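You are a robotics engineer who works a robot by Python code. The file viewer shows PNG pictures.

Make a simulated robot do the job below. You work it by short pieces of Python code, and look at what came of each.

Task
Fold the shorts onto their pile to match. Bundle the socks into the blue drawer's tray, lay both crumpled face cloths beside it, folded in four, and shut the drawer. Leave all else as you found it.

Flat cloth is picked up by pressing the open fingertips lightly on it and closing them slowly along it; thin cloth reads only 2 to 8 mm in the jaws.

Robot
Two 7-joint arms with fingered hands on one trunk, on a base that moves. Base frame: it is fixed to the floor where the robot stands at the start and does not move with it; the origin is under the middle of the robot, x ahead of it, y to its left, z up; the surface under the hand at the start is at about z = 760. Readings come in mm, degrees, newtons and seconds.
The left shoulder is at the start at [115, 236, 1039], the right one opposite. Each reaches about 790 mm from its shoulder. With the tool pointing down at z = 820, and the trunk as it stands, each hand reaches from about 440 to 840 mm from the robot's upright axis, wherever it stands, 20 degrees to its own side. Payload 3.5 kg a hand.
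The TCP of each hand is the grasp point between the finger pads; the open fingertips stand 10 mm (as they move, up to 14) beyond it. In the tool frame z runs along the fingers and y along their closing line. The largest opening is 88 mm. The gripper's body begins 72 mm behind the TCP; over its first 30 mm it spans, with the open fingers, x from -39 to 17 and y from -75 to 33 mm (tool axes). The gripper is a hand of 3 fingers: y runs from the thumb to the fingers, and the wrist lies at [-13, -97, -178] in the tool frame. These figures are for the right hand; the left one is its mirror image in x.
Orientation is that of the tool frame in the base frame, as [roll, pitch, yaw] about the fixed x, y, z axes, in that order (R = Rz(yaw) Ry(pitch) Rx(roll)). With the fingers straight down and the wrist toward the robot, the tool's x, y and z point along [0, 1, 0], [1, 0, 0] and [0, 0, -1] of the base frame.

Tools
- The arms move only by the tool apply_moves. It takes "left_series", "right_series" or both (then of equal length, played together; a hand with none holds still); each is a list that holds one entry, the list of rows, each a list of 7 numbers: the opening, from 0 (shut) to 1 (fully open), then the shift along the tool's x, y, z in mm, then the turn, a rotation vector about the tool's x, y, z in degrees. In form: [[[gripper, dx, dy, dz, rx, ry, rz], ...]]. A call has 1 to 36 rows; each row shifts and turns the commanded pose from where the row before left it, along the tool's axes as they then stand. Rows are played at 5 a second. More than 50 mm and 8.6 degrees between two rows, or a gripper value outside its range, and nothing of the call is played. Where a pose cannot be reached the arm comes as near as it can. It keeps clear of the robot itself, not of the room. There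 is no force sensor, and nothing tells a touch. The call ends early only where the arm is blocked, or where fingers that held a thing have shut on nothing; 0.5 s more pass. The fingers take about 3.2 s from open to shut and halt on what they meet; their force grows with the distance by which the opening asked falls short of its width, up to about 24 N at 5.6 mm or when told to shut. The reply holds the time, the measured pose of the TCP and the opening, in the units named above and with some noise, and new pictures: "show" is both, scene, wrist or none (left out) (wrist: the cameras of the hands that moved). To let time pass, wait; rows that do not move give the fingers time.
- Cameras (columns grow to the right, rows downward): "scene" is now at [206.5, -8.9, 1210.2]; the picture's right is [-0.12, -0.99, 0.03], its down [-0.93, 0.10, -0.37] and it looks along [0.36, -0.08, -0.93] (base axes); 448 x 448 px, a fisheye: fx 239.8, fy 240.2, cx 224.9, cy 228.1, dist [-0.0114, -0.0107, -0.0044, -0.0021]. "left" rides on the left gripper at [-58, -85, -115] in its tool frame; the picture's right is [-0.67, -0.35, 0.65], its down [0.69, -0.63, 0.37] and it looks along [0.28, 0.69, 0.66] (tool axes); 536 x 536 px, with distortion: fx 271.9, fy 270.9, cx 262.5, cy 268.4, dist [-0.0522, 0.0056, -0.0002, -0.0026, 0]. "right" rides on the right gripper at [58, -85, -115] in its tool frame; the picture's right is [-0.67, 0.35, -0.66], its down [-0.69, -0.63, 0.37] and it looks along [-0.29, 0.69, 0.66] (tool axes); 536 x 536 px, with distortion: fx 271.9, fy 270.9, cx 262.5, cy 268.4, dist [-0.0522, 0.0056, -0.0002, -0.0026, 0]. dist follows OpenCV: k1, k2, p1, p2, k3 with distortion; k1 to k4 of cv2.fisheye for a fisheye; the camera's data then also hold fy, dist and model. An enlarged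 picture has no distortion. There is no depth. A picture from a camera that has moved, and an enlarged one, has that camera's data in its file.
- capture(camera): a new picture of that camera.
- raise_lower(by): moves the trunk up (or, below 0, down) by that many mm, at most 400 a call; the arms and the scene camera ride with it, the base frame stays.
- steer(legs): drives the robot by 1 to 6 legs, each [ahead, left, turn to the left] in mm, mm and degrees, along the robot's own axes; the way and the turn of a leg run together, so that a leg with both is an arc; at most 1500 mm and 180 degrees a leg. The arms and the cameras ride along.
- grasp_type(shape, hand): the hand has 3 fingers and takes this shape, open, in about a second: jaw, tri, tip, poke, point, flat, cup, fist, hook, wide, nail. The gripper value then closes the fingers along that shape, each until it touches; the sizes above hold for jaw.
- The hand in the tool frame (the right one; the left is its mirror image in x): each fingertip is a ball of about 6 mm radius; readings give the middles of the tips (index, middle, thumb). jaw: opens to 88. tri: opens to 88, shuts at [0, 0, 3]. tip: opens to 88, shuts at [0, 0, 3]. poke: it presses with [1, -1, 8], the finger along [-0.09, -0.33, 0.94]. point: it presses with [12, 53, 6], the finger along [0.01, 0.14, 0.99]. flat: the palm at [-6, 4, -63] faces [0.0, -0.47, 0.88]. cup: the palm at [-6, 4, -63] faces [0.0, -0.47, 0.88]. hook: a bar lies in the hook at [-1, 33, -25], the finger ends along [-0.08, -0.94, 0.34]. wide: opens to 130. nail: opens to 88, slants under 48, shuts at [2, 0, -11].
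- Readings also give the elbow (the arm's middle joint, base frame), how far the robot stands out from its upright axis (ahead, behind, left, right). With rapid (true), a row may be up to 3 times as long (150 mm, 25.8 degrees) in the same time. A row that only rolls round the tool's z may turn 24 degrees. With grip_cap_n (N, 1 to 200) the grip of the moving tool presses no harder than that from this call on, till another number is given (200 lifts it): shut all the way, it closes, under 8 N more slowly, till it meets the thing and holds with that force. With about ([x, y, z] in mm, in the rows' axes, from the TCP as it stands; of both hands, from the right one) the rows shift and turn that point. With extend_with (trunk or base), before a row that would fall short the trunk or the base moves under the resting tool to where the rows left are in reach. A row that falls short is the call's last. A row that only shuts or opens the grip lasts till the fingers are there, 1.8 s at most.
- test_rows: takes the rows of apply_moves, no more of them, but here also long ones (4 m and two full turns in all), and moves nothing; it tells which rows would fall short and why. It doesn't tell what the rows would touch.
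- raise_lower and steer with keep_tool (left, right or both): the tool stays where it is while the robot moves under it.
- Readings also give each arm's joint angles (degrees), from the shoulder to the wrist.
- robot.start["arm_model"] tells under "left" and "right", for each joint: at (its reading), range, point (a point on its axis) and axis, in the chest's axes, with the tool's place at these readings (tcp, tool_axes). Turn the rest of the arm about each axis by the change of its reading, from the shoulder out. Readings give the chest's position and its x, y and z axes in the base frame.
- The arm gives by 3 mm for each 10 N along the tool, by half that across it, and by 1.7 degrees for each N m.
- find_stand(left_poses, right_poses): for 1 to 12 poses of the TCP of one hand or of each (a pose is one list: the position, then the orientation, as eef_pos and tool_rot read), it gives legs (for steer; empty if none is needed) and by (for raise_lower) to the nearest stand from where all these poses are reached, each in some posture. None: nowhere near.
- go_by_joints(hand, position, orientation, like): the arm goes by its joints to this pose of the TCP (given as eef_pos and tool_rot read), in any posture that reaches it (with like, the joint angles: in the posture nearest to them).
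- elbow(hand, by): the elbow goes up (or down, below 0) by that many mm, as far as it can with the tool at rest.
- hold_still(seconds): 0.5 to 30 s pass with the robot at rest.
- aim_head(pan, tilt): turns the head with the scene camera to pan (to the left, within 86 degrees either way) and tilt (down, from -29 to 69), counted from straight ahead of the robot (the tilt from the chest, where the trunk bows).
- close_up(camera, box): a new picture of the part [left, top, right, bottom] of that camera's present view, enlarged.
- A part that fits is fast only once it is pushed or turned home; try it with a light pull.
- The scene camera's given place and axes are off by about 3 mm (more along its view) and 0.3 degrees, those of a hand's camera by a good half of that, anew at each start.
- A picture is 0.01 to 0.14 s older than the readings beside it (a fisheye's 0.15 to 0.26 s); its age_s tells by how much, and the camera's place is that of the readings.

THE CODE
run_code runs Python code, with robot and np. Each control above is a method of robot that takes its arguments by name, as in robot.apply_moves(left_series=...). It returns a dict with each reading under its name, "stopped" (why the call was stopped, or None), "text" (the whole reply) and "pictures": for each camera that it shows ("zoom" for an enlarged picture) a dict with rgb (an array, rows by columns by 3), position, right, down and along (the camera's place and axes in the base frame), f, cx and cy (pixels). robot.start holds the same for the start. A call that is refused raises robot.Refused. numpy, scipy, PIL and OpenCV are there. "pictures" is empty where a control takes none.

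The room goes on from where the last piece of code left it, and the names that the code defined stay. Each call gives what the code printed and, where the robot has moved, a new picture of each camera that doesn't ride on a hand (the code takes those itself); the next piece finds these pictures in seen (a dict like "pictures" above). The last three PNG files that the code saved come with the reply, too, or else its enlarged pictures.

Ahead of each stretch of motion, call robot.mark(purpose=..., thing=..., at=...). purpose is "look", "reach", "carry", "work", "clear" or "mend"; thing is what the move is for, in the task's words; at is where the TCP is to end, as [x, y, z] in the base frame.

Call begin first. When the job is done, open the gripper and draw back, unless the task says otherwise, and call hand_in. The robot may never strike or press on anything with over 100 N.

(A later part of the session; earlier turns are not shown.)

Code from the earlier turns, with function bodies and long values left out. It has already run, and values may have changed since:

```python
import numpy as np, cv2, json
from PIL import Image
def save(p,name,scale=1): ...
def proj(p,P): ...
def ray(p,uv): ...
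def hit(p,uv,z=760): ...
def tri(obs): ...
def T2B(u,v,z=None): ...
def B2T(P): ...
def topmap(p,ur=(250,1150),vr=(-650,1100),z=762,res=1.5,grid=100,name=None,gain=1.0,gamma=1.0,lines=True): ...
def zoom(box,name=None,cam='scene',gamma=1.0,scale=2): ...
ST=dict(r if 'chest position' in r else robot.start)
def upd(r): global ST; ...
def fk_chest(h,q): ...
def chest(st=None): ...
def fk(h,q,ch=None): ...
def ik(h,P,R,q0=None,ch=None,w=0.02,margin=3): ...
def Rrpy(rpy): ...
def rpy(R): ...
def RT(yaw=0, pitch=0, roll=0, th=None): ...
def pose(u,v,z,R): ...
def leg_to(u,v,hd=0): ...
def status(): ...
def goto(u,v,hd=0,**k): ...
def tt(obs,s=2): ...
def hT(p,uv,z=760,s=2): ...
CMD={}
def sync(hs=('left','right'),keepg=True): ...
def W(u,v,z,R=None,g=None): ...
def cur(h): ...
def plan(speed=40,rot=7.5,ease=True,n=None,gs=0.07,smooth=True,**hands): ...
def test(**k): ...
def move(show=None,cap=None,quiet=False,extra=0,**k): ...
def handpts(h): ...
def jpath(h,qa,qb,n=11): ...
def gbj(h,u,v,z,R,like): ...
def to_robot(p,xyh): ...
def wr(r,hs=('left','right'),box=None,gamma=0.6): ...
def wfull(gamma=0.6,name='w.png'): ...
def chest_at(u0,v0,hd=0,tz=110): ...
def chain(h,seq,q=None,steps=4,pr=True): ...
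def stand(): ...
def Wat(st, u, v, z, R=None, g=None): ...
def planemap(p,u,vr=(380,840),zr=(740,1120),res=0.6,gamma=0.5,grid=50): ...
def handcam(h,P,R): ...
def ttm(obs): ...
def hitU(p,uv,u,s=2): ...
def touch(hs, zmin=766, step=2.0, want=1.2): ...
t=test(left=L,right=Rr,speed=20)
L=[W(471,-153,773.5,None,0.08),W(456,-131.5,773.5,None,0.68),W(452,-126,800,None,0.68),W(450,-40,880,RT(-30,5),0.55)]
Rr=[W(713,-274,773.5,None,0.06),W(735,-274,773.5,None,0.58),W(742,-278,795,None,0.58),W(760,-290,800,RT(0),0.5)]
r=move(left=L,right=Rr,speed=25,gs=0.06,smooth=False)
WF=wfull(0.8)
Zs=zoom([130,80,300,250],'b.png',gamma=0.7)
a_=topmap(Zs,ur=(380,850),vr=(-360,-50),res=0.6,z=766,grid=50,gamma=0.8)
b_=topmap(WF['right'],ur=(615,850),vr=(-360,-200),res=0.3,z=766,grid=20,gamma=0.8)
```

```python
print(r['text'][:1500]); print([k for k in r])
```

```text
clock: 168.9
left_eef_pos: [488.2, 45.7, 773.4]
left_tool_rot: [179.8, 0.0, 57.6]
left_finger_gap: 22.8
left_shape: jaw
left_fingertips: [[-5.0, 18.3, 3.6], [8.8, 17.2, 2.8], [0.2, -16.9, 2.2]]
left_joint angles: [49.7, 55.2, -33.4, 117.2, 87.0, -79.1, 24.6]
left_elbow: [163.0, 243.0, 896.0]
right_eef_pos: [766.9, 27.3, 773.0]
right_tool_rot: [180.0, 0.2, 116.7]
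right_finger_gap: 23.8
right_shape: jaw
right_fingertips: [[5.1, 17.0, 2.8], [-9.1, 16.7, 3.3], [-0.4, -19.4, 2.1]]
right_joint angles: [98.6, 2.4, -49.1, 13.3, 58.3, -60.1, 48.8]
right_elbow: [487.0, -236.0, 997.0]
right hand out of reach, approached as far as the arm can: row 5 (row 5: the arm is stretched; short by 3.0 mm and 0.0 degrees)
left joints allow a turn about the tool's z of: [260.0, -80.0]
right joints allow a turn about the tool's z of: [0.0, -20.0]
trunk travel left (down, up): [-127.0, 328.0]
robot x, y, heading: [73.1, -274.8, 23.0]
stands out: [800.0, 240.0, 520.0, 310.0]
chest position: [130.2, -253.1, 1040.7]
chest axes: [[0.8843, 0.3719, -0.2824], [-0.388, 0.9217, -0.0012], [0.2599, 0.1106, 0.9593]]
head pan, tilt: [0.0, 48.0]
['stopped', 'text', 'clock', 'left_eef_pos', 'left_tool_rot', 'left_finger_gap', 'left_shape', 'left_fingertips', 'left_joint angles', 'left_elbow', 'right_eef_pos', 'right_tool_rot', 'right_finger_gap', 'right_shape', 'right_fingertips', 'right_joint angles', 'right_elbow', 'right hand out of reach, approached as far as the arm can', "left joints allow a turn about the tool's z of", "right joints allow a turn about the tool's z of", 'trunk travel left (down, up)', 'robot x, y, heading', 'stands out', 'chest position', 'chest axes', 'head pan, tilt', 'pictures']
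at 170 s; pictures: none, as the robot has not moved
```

```python
_move=move
def move(**k):
    r=_move(**k)
    bad=[x for x in r if 'out of reach' in x or 'short' in x]
    if bad:
        print('SHORT',[(x,r[x]) for x in bad]); hs=tuple(h for h in('left','right') if k.get(h)); sync(hs)
        for h in hs:
            if CMD[h][2]>0.02: CMD[h][2]=min(1,ST[h+'_finger_gap']/87.5)
        r['stopped']=r['stopped'] or 'short'
    return r
sync(); CMD['left'][2]=0.27; CMD['right'][2]=0.27
L=[W(456,-131.5,773,None,0.68),W(452,-126,800,None,0.68),W(470,-90,880,RT(-30,5),0.55)]
r=move(left=L,speed=25,gs=0.06,smooth=False)
r=goto(-14,-120,keep_tool='right'); sync()
test(right=[W(738,-274,773,None,0.62),W(745,-278,795),W(762,-290,795,RT(0),0.5),W(762,-290,769,RT(0,-3))])
```

```text
left at [469.4 -90.  880.3] err [-0.6 -0.   0.3] 0.5 gap 47.2 tips [[-4.7, 30.1, 4.1], [9.7, 30.9, 4.3], [-0.4, -29.0, 3.0]] elbow [224.8 207.1 971.1] t 174.7
t 180.4 stop stopped in leg 1: the robot was blocked; the commanded pose is now the measured one base uv [ -25.4 -205.6] hd -0.3 chest z 1040.2 [-127.0, 328.0]
  left [481.6 -13.  880.7] [175.1, 0.2, 83.1] gap 48.8 q [52.6, 71.6, -23.8, 129.7, 88.4, -84.6, 58.6]
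  right [ 715.  -274.4  773.9] [179.9, 0.2, 116.6] gap 7.9 q [85.9, 25.3, -54.1, 53.4, 62.8, -74.0, 63.7]
10 rows: right hand would fall short: row 9, 10 (row 9: the arm is stretched; short by 7.0 mm and 1.0 degrees; the last pose is in reach with the trunk moved by -100.0 mm; with extend_with the robot looks for a place from which the rows are in reach)
right fingertips at the last pose, as now bent (base frame): [[822.0, 35.0, 766.0], [826.0, 22.0, 765.0], [805.0, 23.0, 768.0]]
at 180 s; pictures: scene
```

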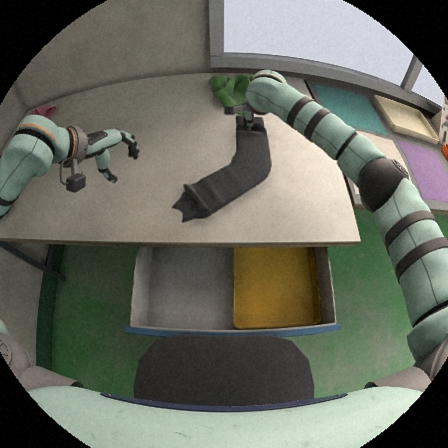

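```python
print(r['text'][:1200])
Zd2=zoom([110,220,350,400],'a.png',gamma=0.7)
topmap(Zd2,ur=(60,420),vr=(-500,50),res=0.6,z=733,grid=50,name='b.png',gamma=0.8);
Zs=zoom([150,80,310,240],'c.png',gamma=0.7)
```

```text
clock: 180.4
left_eef_pos: [449.0, 174.6, 880.7]
left_tool_rot: [175.1, 0.2, 83.1]
left_finger_gap: 48.8
left_shape: jaw
left_fingertips: [[-4.7, 30.1, 4.1], [8.8, 30.1, 4.9], [0.3, -31.1, 2.5]]
left_joint angles: [52.6, 71.6, -23.8, 129.7, 88.4, -84.6, 58.6]
left_elbow: [108.0, 355.0, 972.0]
right_eef_pos: [765.5, 24.1, 773.9]
right_tool_rot: [179.9, 0.2, 116.6]
right_finger_gap: 7.9
right_shape: jaw
right_fingertips: [[5.1, 10.7, 2.6], [-9.2, 8.8, 3.5], [0.6, -9.7, 1.1]]
right_joint angles: [85.9, 25.3, -54.1, 53.4, 62.8, -74.0, 63.7]
right_elbow: [530.9, -278.0, 959.0]
trunk travel left (down, up): [-127.0, 328.0]
robot x, y, heading: [56.3, -199.4, 22.5]
stands out: [780.0, 250.0, 560.0, 330.0]
chest position: [111.5, -176.8, 1040.2]
chest axes: [[0.8847, 0.3703, -0.2832], [-0.3863, 0.9224, -0.0007], [0.2609, 0.1101, 0.9591]]
head pan, tilt: [0.0, 48.0]
stopped in leg 1: the robot was blocked; the commanded pose is now the measured one
at 180 s; pictures: a.png, b.png, c.png
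```

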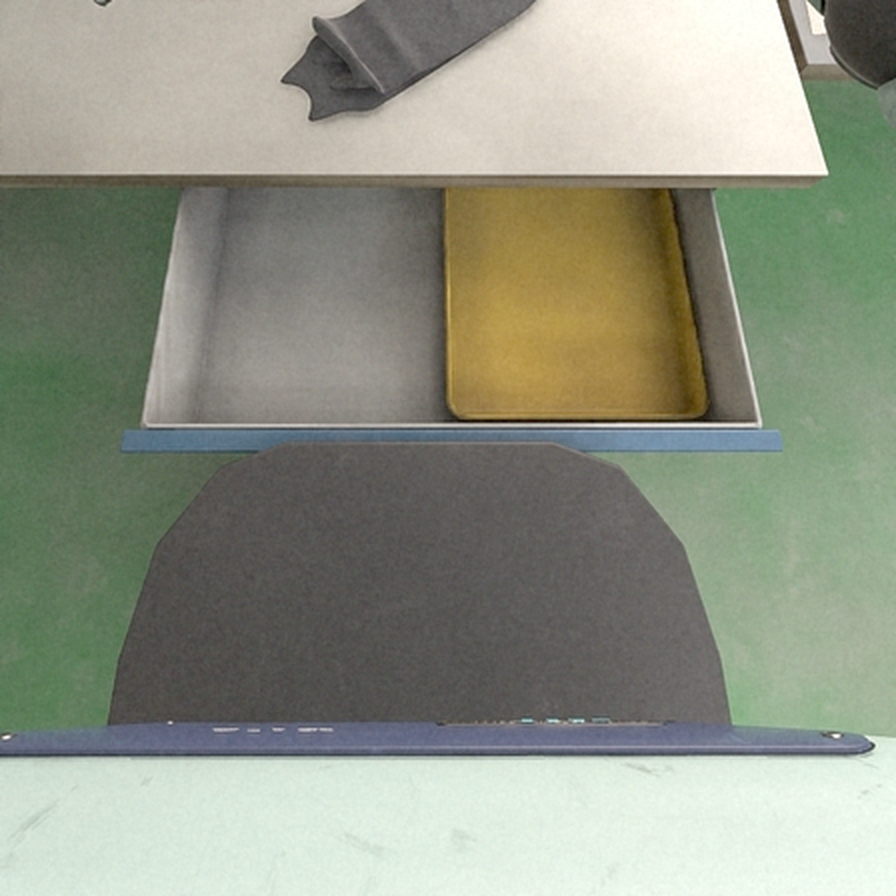

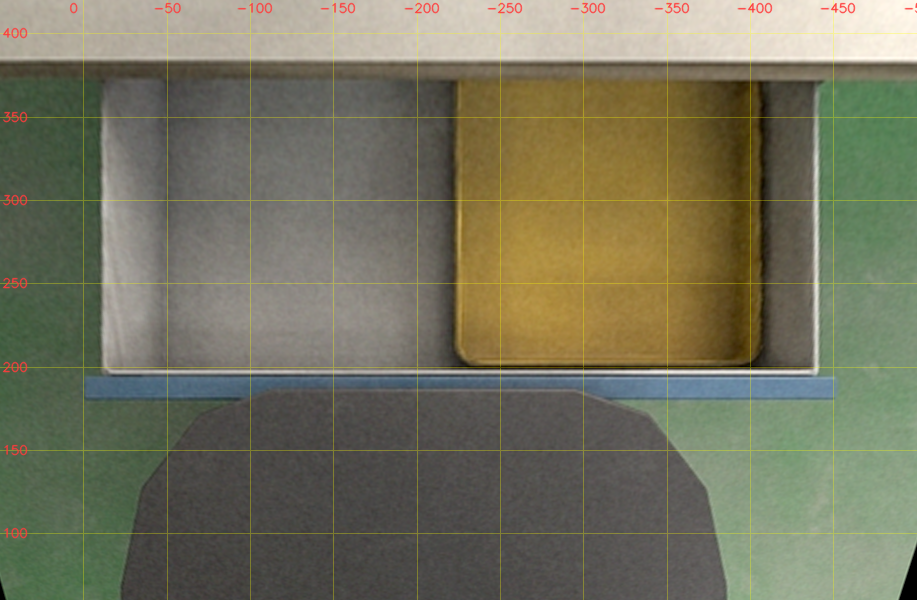

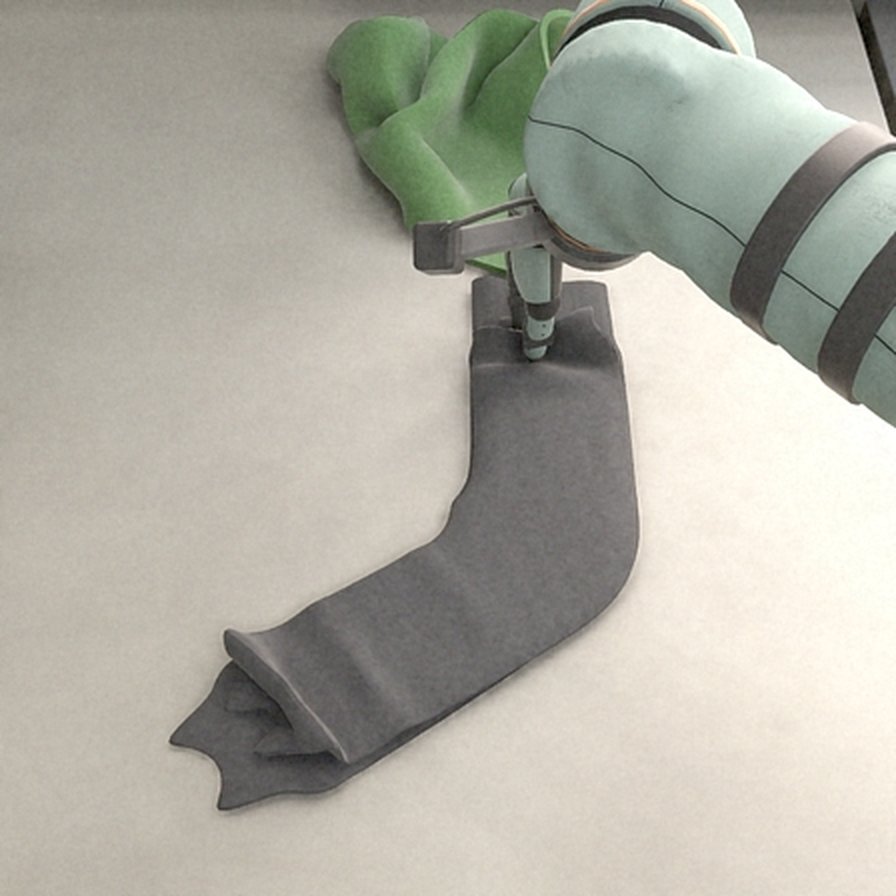

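```python
robot.mark(purpose="reach", thing="socks", at=list(T2B(746,-288,772)))
CMD['right'][2]=0.1
Rr=[W(722,-275,778,RT(3),0.3),W(738,-284,795,RT(0),0.62),W(746,-289,788,RT(0,-2),0.73),W(746,-289,770.5,RT(0,-2),0.73)]
t=test(right=Rr,speed=12,gs=0.06)
if 'every row' in t['text']:
    r=move(right=Rr,speed=12,gs=0.06)
    wr(r,hs=('right',),gamma=0.8,box=[130,190,390,450])
```

```text
14 rows: every row is in reach
right fingertips at the last pose, as now bent (base frame): [[807.0, 30.0, 767.0], [811.0, 17.0, 766.0], [790.0, 18.0, 769.0]]
right at [ 748.  -288.9  771.4] err [2.  0.1 0.9] 0.1 gap 63.4 tips [[5.3, 36.9, 4.4], [-10.3, 37.3, 3.4], [-0.5, -39.4, 2.4]] elbow [ 386.6 -406.6  983. ] t 183.4
at 183 s; pictures: scene, w.png
```

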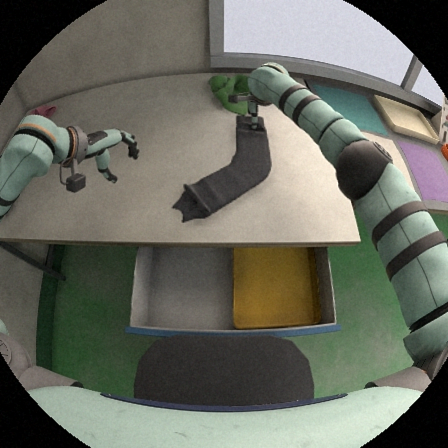

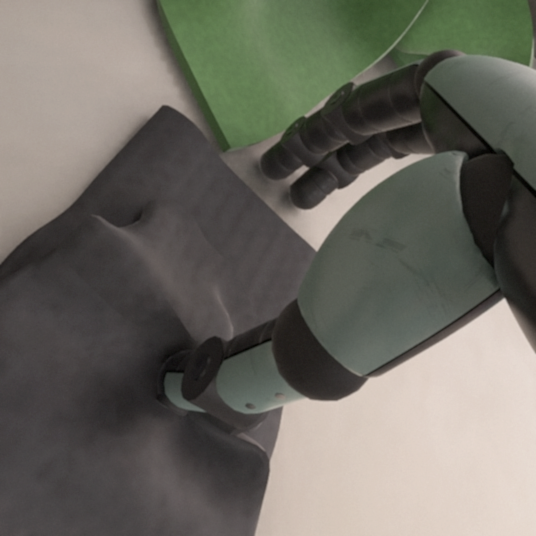

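```python
r=move(right=[W(714,-289,769,None,0.0)],gs=0.05,ease=False,extra=2,cap=11)
wr(r,hs=('right',),gamma=0.8,box=[130,190,390,450]); Image.open('w.png').save('w0.png')
robot.mark(purpose="work", thing="socks", at=list(T2B(625,-289,792)))
if not r['stopped']:
    r=move(right=[W(697,-289,812,RT(0,22)),W(660,-289,822,RT(0,42))],speed=14,rot=6)
    wr(r,hs=('right',),gamma=0.8,box=[130,190,390,450]); Zs=zoom([180,80,310,210],'c.png',gamma=0.7)
```

```text
right at [ 714.8 -289.1  771.1] err [ 0.8 -0.1  2.1] 0.1 gap 9.2 tips [[6.0, 9.3, 3.1], [-9.5, 11.0, 3.5], [0.2, -8.1, 1.2]] elbow [ 381.4 -463.   958. ] t 187.2
right at [ 660.  -289.3  821.6] err [-0.  -0.3 -0.4] 0.1 gap 9.2 tips [[6.0, 9.3, 3.1], [-9.5, 11.6, 2.7], [0.2, -8.1, 1.2]] elbow [ 330.6 -555.5  893. ] t 189.7
at 190 s; pictures: scene, w0.png, w.png, c.png
```

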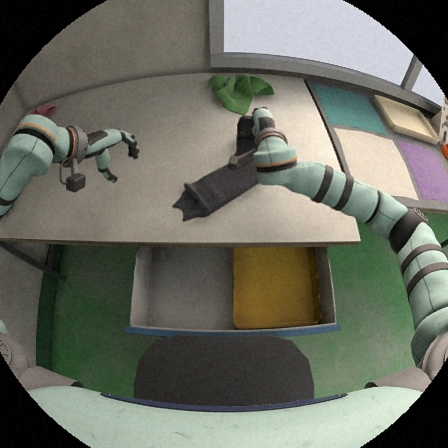

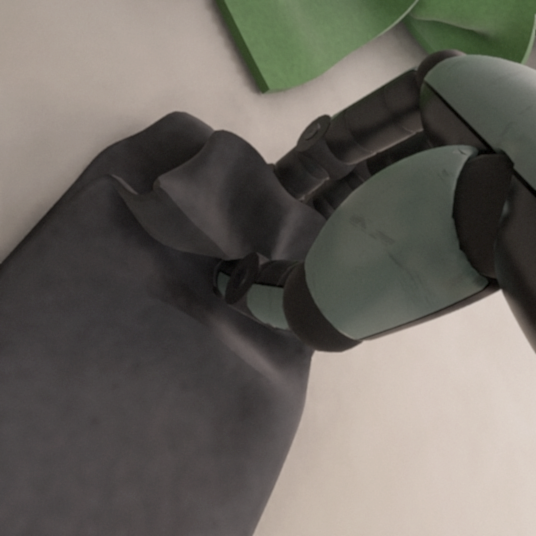

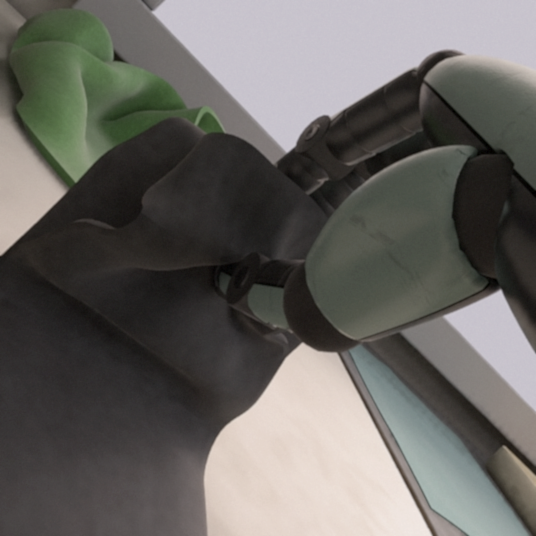

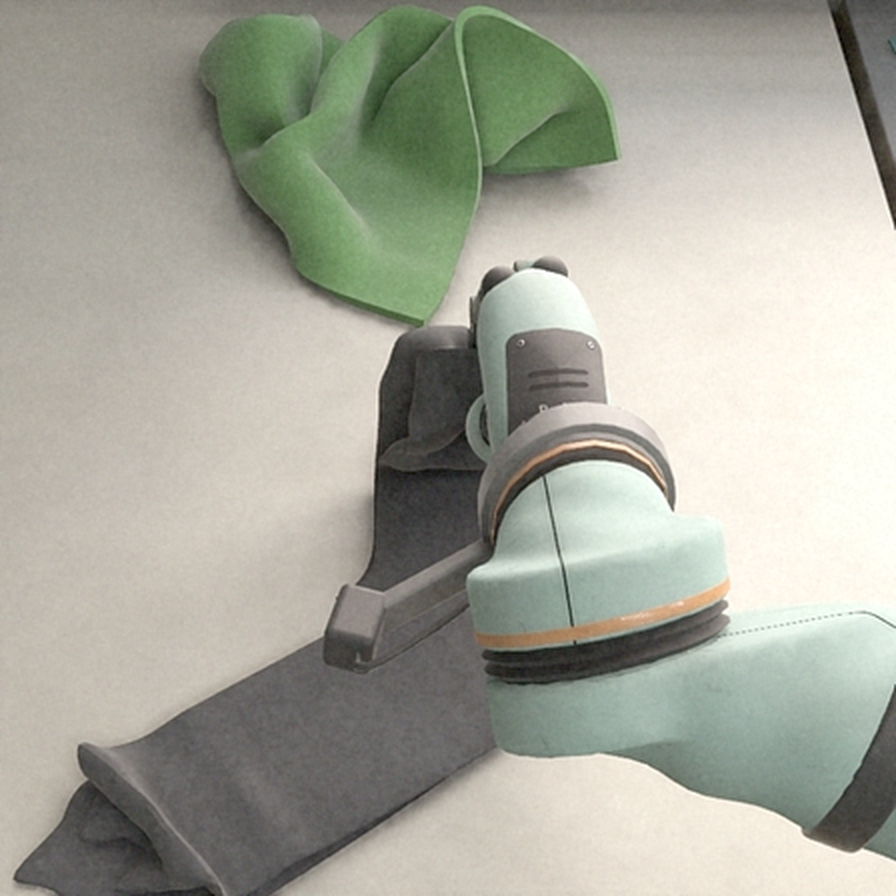

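```python
r=move(right=[W(632,-289,812,RT(0,47)),W(618,-289,790,RT(0,47)),W(610,-289,792,RT(0,42),0.3),W(560,-289,794,RT(0,30),0.4),W(570,-295,850,RT(0,15),0.6)],speed=18,gs=0.06)
WF=wfull(0.8); Zs=zoom([180,100,310,230],'c.png',gamma=0.6)
```

```text
right at [ 569.9 -296.2  848.6] err [-0.1 -1.2 -1.4] 0.3 gap 52.5 tips [[5.2, 31.7, 3.9], [-8.8, 31.9, 2.9], [-0.3, -33.0, 3.6]] elbow [ 326.5 -554.9  886. ] t 194.5
at 195 s; pictures: scene, w.png, c.png
```

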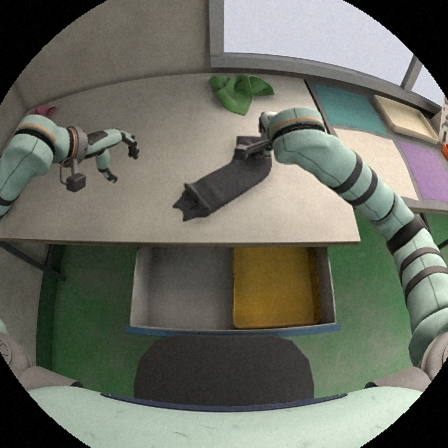

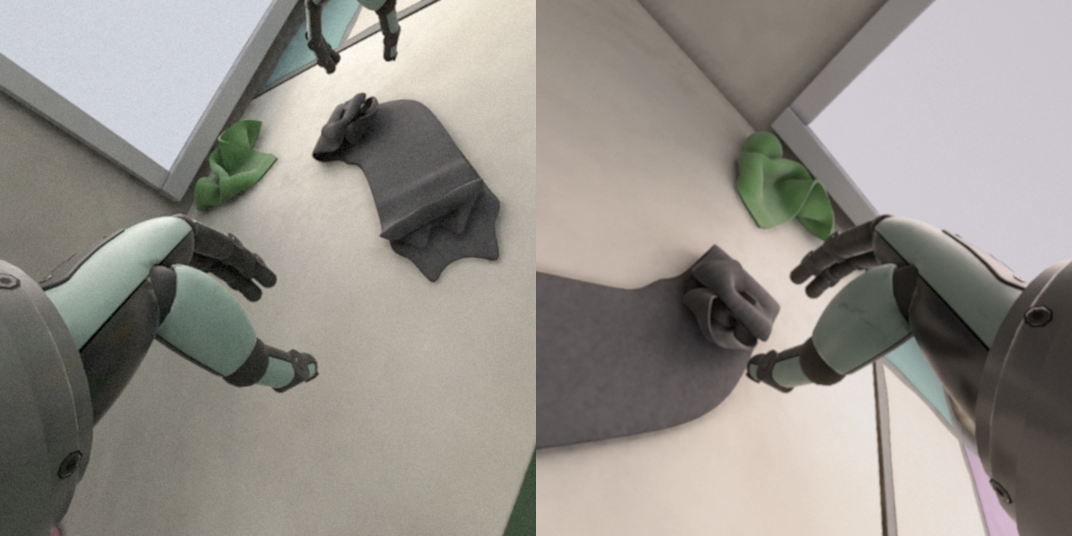

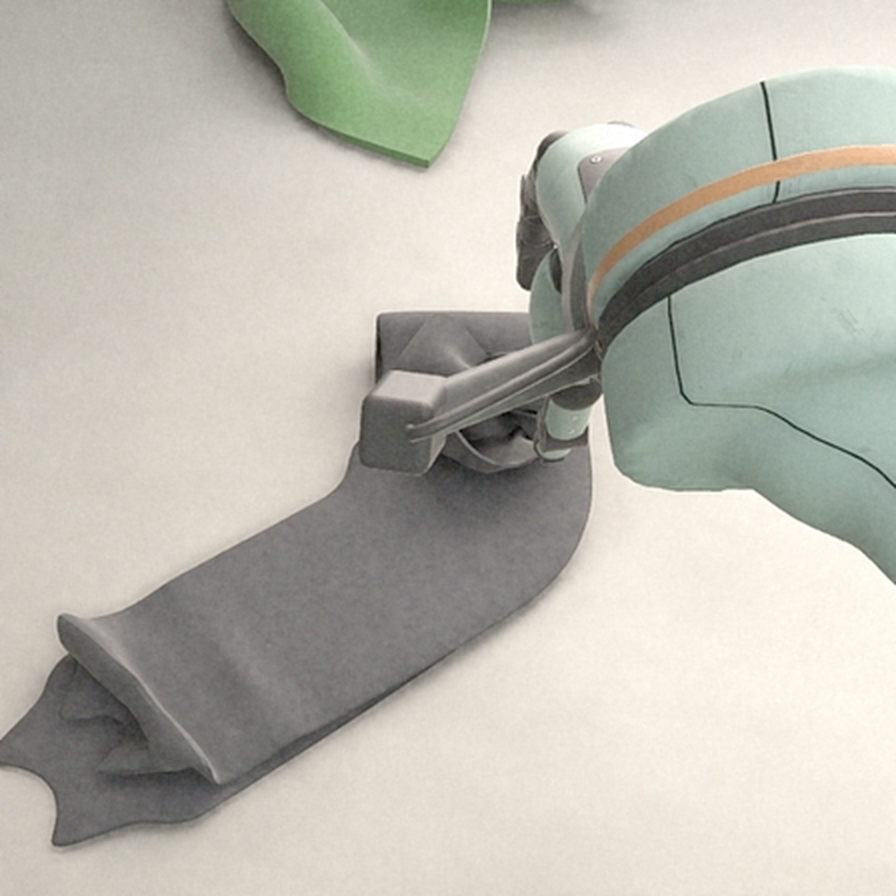

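```python
robot.mark(purpose="reach", thing="socks", at=list(T2B(650,-277,772)))
L=[W(560,-130,870,RT(-20,2),0.55),W(648,-277,830,RT(-8,0),0.55)]; Rr=[W(540,-430,880,RT(5,10),0.6),W(520,-500,890,RT(10,10),0.6)]
t=test(left=L,right=Rr)
if 'every row' in t['text']:
    r=move(left=L,right=Rr,speed=35)
    WF=wfull(0.7)
    a_=topmap(WF['left'],ur=(520,720),vr=(-370,-170),res=0.4,z=772,grid=20,gamma=0.7); Image.fromarray(a_).save('a.png')
    Zs=zoom([180,100,310,230],'c.png',gamma=0.6)
```

```text
10 rows: every row is in reach
left fingertips at the last pose, as now bent (base frame): [[735.0, -1.0, 826.0], [731.0, 12.0, 826.0], [674.0, -12.0, 827.0]]
right fingertips at the last pose, as now bent (base frame): [[698.0, -239.0, 891.0], [705.0, -251.0, 892.0], [646.0, -278.0, 880.0]]
left at [ 648.5 -276.4  829.2] err [ 0.5  0.6 -0.8] 0.4 gap 48.8 tips [[-4.7, 30.1, 4.1], [8.8, 30.1, 4.9], [0.3, -31.1, 2.5]] elbow [383.9 -18.2 973. ] t 198.0
right at [ 520.  -501.4  888.9] err [ 0.  -1.4 -1.1] 0.4 gap 52.5 tips [[5.2, 31.7, 3.9], [-8.8, 31.9, 2.9], [-0.3, -33.0, 3.6]] elbow [ 193.4 -713.7  947. ] t 198.0
at 198 s; pictures: scene, w.png, a.png, c.png
```

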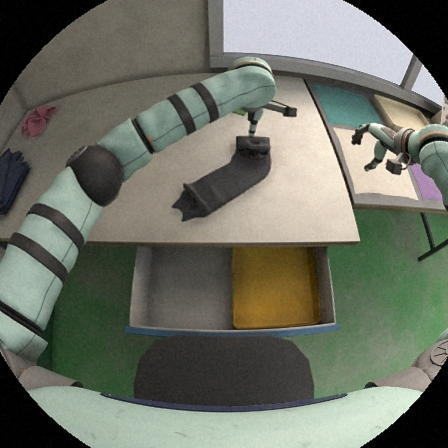

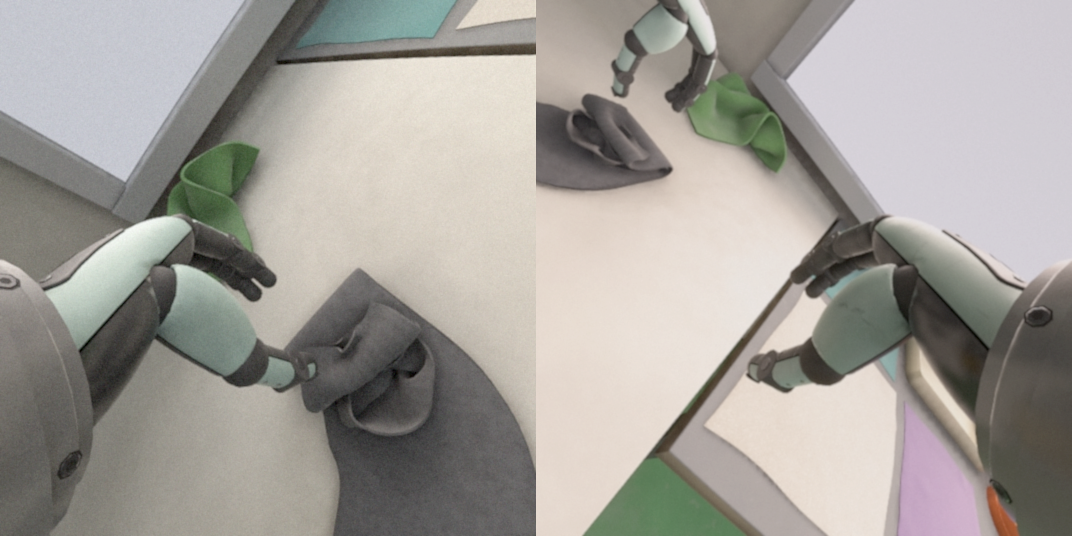

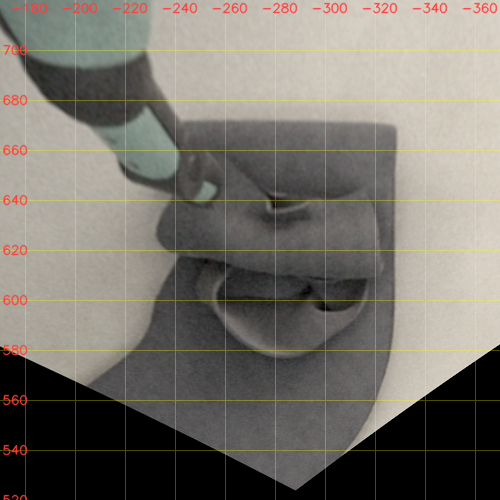

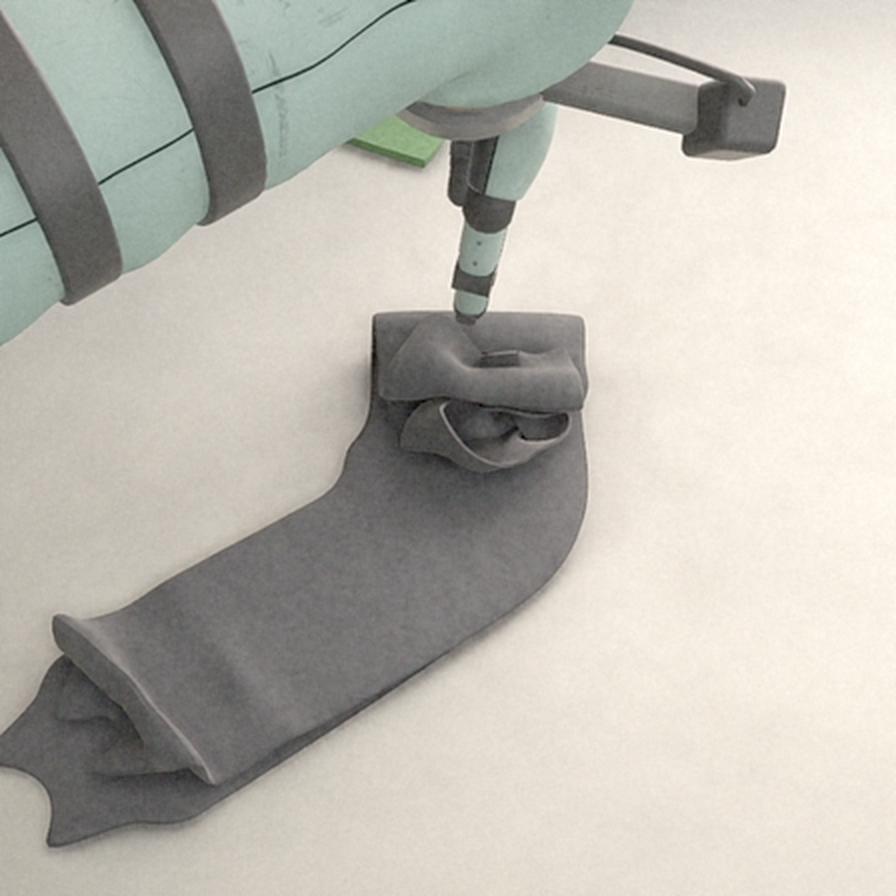

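```python
r=move(left=[W(653,-282,800,RT(-4,-8),0.48),W(653,-282,774,RT(-4,-8),0.48)],speed=14)
r=move(left=[W(634,-281,770.5,RT(-4,-3),0.0)],gs=0.05,ease=False,extra=2,cap=11)
wr(r,hs=('left',),gamma=0.7,box=[146,190,406,450]); Image.open('w.png').save('w0.png')
robot.mark(purpose="work", thing="socks", at=list(T2B(545,-232,800)))
if not r['stopped']:
    r=move(left=[W(622,-279,815,RT(-12,18)),W(585,-266,838,RT(-30,38))],speed=14,rot=6)
    WF=wfull(0.7); Zs=zoom([170,100,300,230],'c.png',gamma=0.6)
```

```text
left at [ 653.5 -282.1  774.7] err [ 0.5 -0.1  0.7] 0.3 gap 41.9 tips [[-4.3, 27.1, 3.7], [9.2, 27.0, 3.2], [0.8, -28.4, 2.4]] elbow [371.8 -65.2 972. ] t 199.7
left at [ 633.6 -281.1  776.6] err [-0.4 -0.1  6.1] 0.2 gap 0.0 tips [[-5.3, 2.7, 3.4], [9.8, 3.7, 3.4], [0.6, -12.3, 2.5]] elbow [374.4 -30.5 949. ] t 202.5
left at [ 584.7 -265.4  837.4] err [-0.3  0.6 -0.6] 0.2 gap 0.0 tips [[-6.9, 2.2, 2.8], [10.1, 4.0, 5.3], [0.0, -12.8, 3.4]] elbow [351.4 115.9 912. ] t 205.4
at 206 s; pictures: scene, w0.png, w.png, c.png
```

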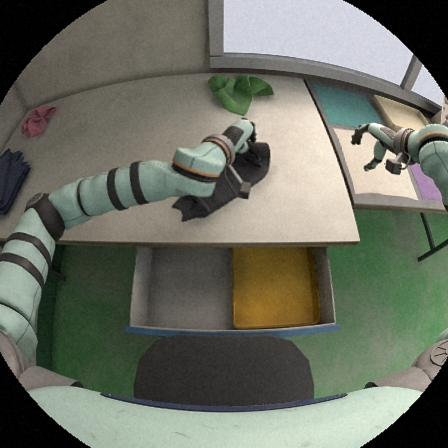

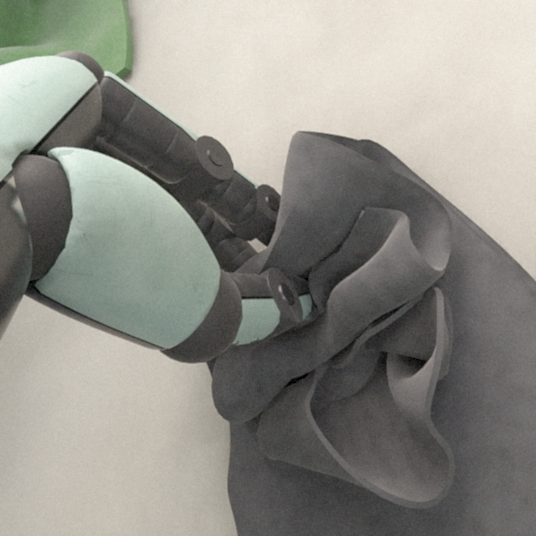

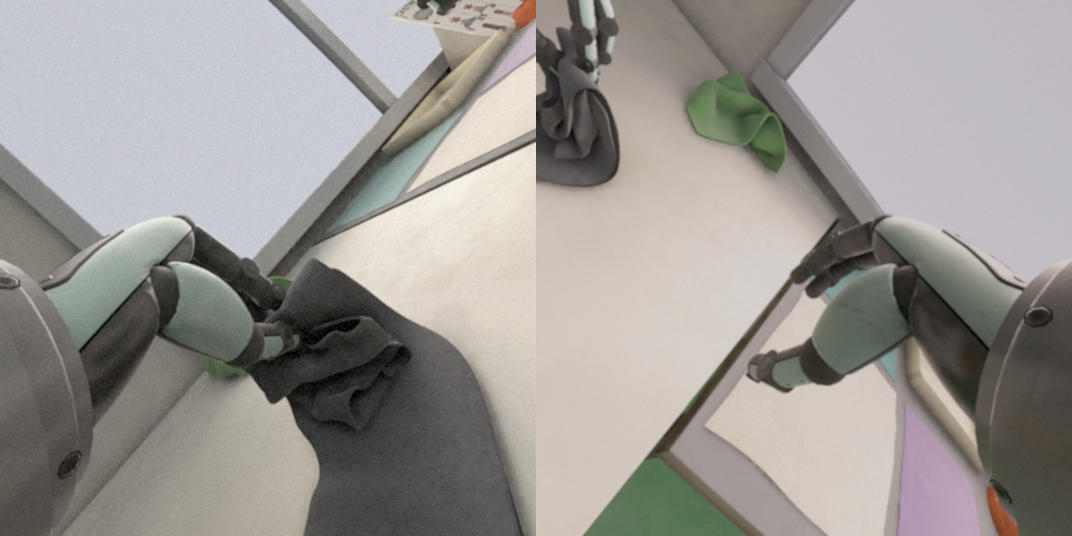

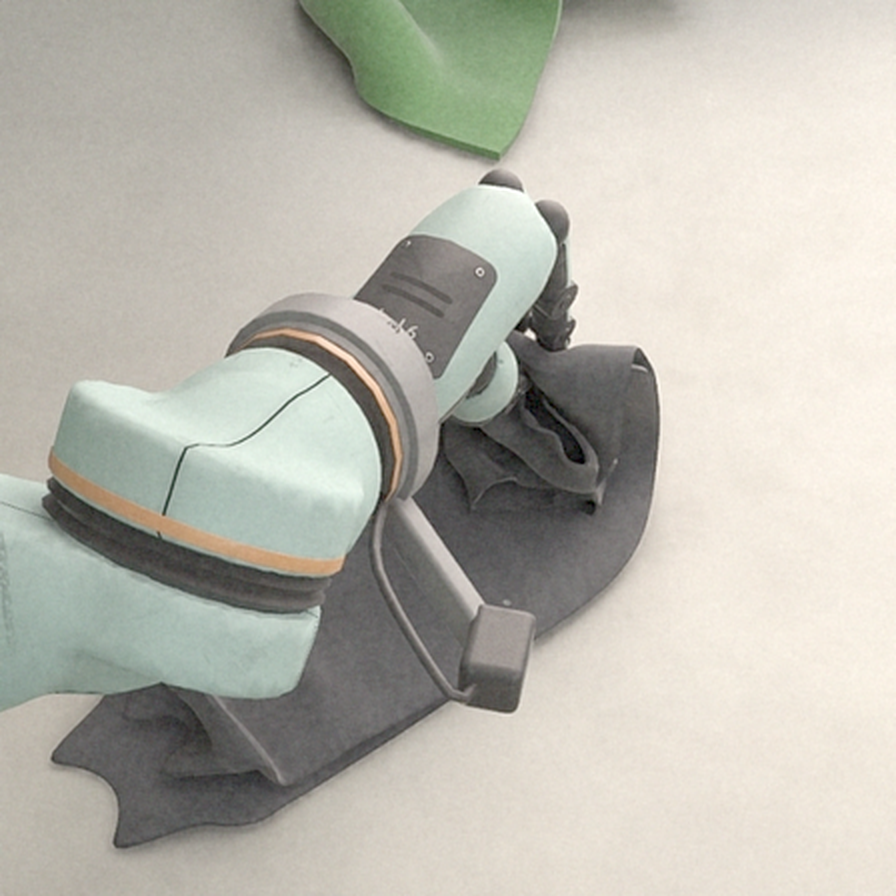

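```python
fd=np.array([-0.574,0.819]); H0=np.array([569,-268.])
def F(s,z,pitch,g=None,yaw=-55): p=H0+fd*s; return W(p[0],p[1],z,RT(yaw,pitch),g)
L=[F(22,832,47,yaw=-47),F(56,803,48),F(64,804,44,0.3),F(115,806,30,0.4),F(110,850,10,0.6)]
t=test(left=L,speed=18,gs=0.06)
if 'every row' in t['text']:
    r=move(left=L,speed=18,gs=0.06)
    WF=wfull(0.7); Zs=zoom([170,110,300,240],'c.png',gamma=0.6)
    topmap(WF['left'],ur=(400,640),vr=(-350,-70),res=0.4,z=775,grid=20,gamma=0.7,name='a.png');
```

```text
19 rows: every row is in reach
left fingertips at the last pose, as now bent (base frame): [[533.0, 25.0, 847.0], [544.0, 38.0, 845.0], [524.0, 39.0, 844.0]]
left at [ 505.1 -177.7  849.7] err [-0.8  0.2 -0.3] 0.3 gap 50.2 tips [[-5.1, 32.2, 3.3], [9.0, 32.1, 2.9], [-0.4, -33.0, 2.0]] elbow [ 340.   145.6 1178. ] t 213.7
at 214 s; pictures: scene, w.png, c.png, a.png
```

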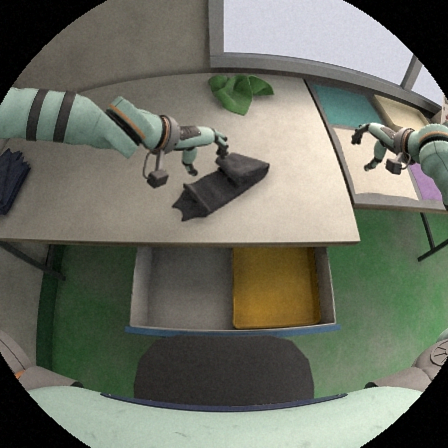

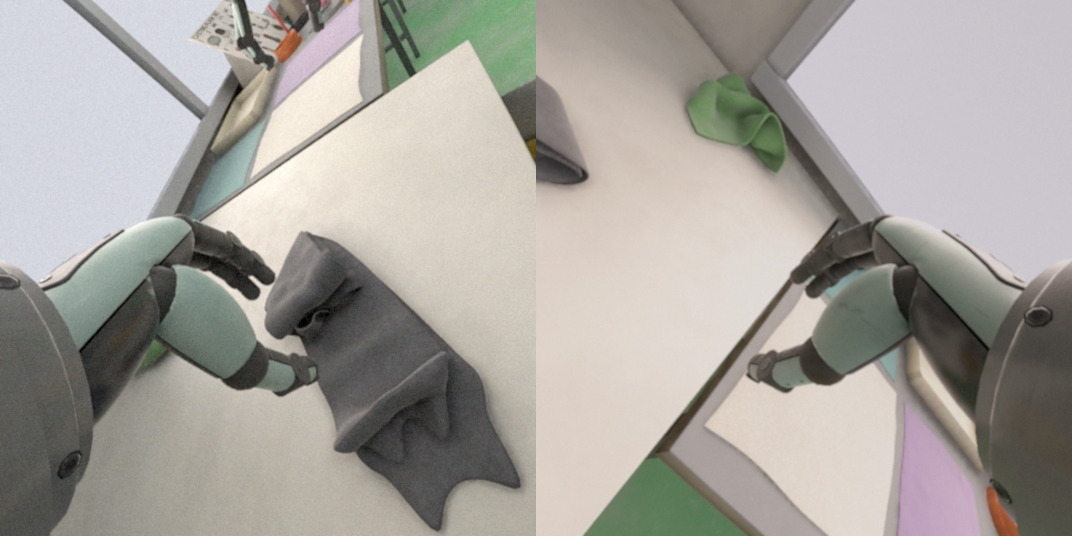

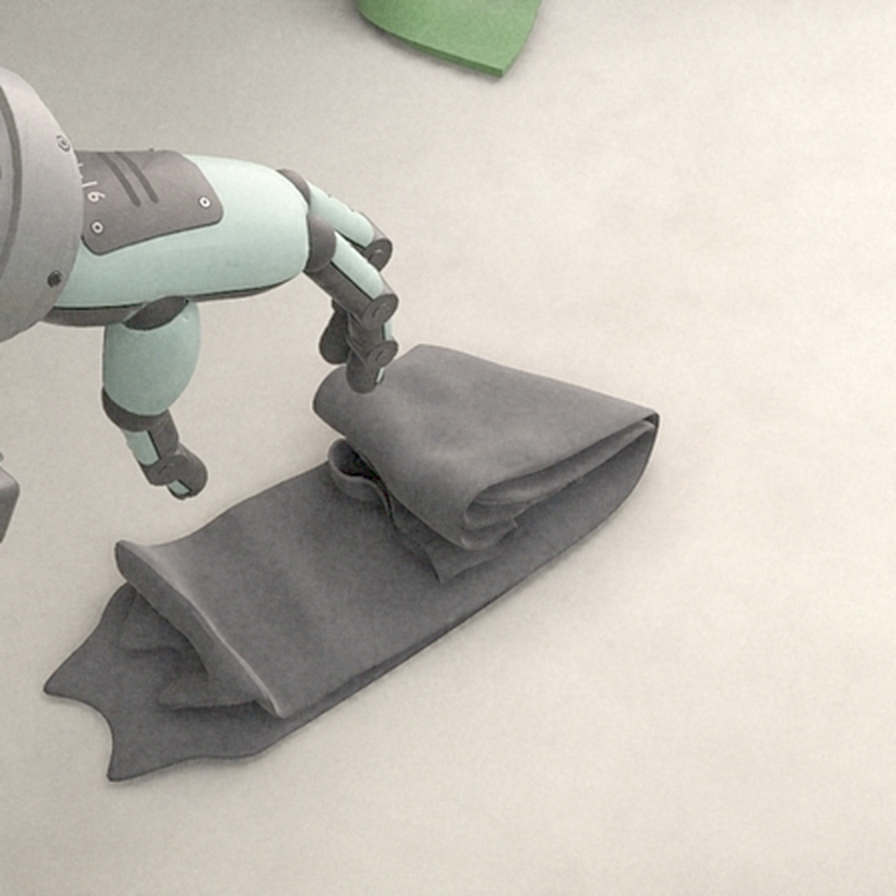

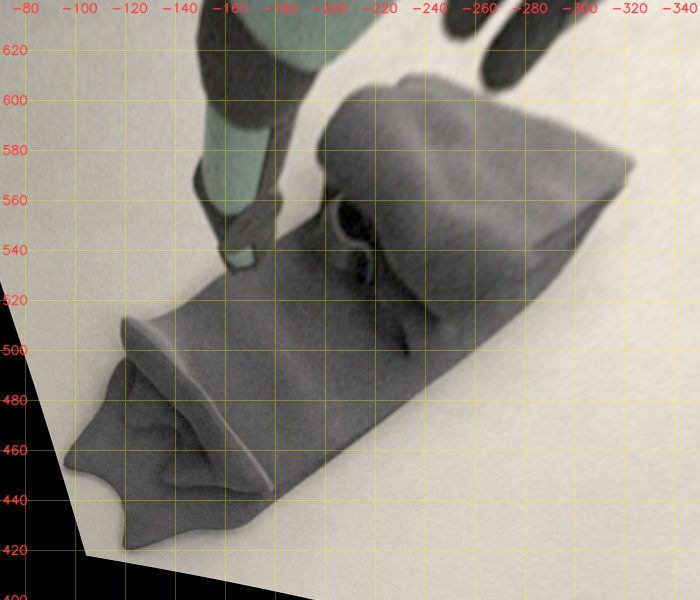

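```python
robot.mark(purpose="reach", thing="socks", at=list(T2B(577,-268,775)))
L=[W(560,-248,835,RT(-42,-4),0.55),W(577,-268,805,RT(-38,-9),0.55),W(577,-268,775,RT(-38,-9),0.55)]
t=test(left=L,speed=20)
if 'every row' in t['text']:
    r=move(left=L,speed=20)
    r=move(left=[W(560,-255,772,RT(-38,-3),0.0)],gs=0.05,ease=False,extra=2,cap=11)
    wr(r,hs=('left',),gamma=0.7,box=[146,190,406,450]); Image.open('w.png').save('w0.png')
    robot.mark(purpose="work", thing="socks", at=list(T2B(503,-174,810)))
    if not r['stopped']:
        r=move(left=[W(553,-245,815,RT(-42,15)),F(68,842,32,yaw=-50)],speed=14,rot=6)
        WF=wfull(0.7); Zs=zoom([160,110,290,240],'c.png',gamma=0.6)
```

```text
10 rows: left hand would fall short: row 8, 9, 10 (row 8: the arm would meet the robot's body; short by 17.0 mm and 2.0 degrees; another posture of the arm reaches the last pose; with extend_with the robot looks for a place from which the rows are in reach)
left fingertips at the last pose, as now bent (base frame): [[664.0, -36.0, 767.0], [668.0, -23.0, 767.0], [604.0, -15.0, 778.0]]
at 214 s; pictures: scene
```

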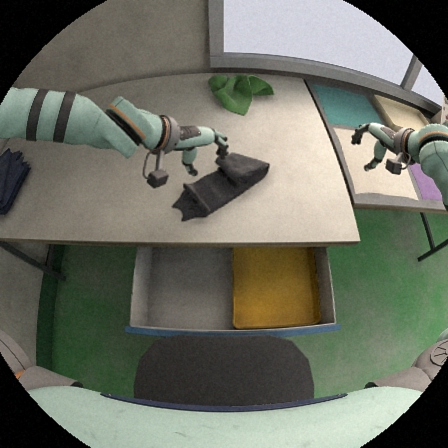

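```python
status()
r=upd(robot.elbow(hand='left',by=-230)); status(); print(B2T(ST['left_elbow']), r['text'][-200:]); sync(('left',))
t=test(left=L,speed=20)
```

```text
t 213.7 stop None base uv [ -25.4 -205.6] hd -0.3 chest z 1040.1 [-127.0, 328.0]
  left [ 505.1 -177.7  849.7] [169.9, -0.3, 57.7] gap 50.2 q [128.4, 56.6, -120.9, 115.9, 46.9, -16.5, 77.0]
  right [ 519.7 -501.1  889.3] [169.9, -0.2, 122.5] gap 52.5 q [37.5, 71.0, -5.8, 124.3, 80.5, -87.5, 62.6]
t 215.5 stop None base uv [ -25.4 -205.6] hd -0.3 chest z 1039.7 [-127.0, 328.0]
  left [ 504.7 -177.9  849. ] [170.0, -0.2, 57.7] gap 50.2 q [71.3, 51.1, -47.8, 115.6, 80.3, -69.3, 39.2]
  right [ 519.8 -500.9  889.4] [169.9, -0.2, 122.5] gap 52.5 q [37.6, 71.1, -5.7, 124.4, 80.5, -87.6, 62.7]
[329.3 192.4 949. ] stands out: [600.0, 250.0, 470.0, 580.0]
chest position: [111.9, -178.3, 1039.7]
chest axes: [[0.8844, 0.3708, -0.2835], [-0.3864, 0.9223, 0.0008], [0.2618, 0.1089, 0.959]]
head pan, tilt: [0.0, 48.0]
11 rows: every row is in reach
left fingertips at the last pose, as now bent (base frame): [[665.0, -36.0, 768.0], [668.0, -22.0, 768.0], [604.0, -14.0, 779.0]]
at 215 s; pictures: scene
```

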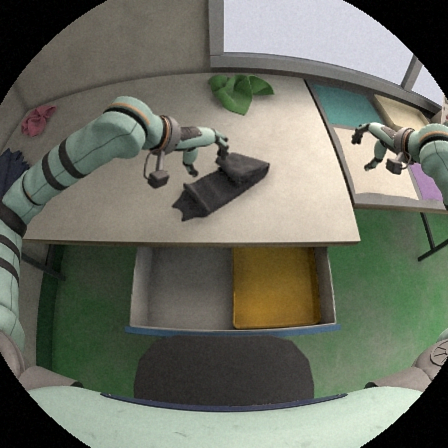

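```python
r=move(left=L,speed=20)
r=move(left=[W(560,-255,772,RT(-38,-3),0.0)],gs=0.05,ease=False,extra=2,cap=11)
wr(r,hs=('left',),gamma=0.7,box=[146,190,406,450]); Image.open('w.png').save('w0.png')
robot.mark(purpose="work", thing="socks", at=list(T2B(503,-174,810)))
if not r['stopped']:
    r=move(left=[W(553,-245,815,RT(-42,15)),F(68,842,32,yaw=-48)],speed=14,rot=6)
    WF=wfull(0.7); Zs=zoom([160,110,290,240],'c.png',gamma=0.6)
```

```text
left at [ 577.5 -268.2  776.1] err [ 0.5 -0.2  1.1] 0.2 gap 48.2 tips [[-5.5, 29.7, 2.8], [8.5, 29.9, 3.5], [0.5, -31.5, 1.7]] elbow [384.1  33.8 960. ] t 218.1
left at [ 559.9 -255.2  777.5] err [-0.1 -0.2  5.5] 0.2 gap 2.6 tips [[-5.3, 2.2, 3.1], [8.9, 2.7, 3.7], [1.1, -16.7, 2.9]] elbow [376.8  70.5 947. ] t 221.5
left at [ 530.1 -212.   842.7] err [0.1 0.3 0.7] 0.2 gap 0.7 tips [[-2.5, 2.7, 3.0], [10.0, 2.7, 4.3], [0.6, -14.5, 2.5]] elbow [307.5 189.6 900. ] t 224.0
at 225 s; pictures: scene, w0.png, w.png, c.png
```

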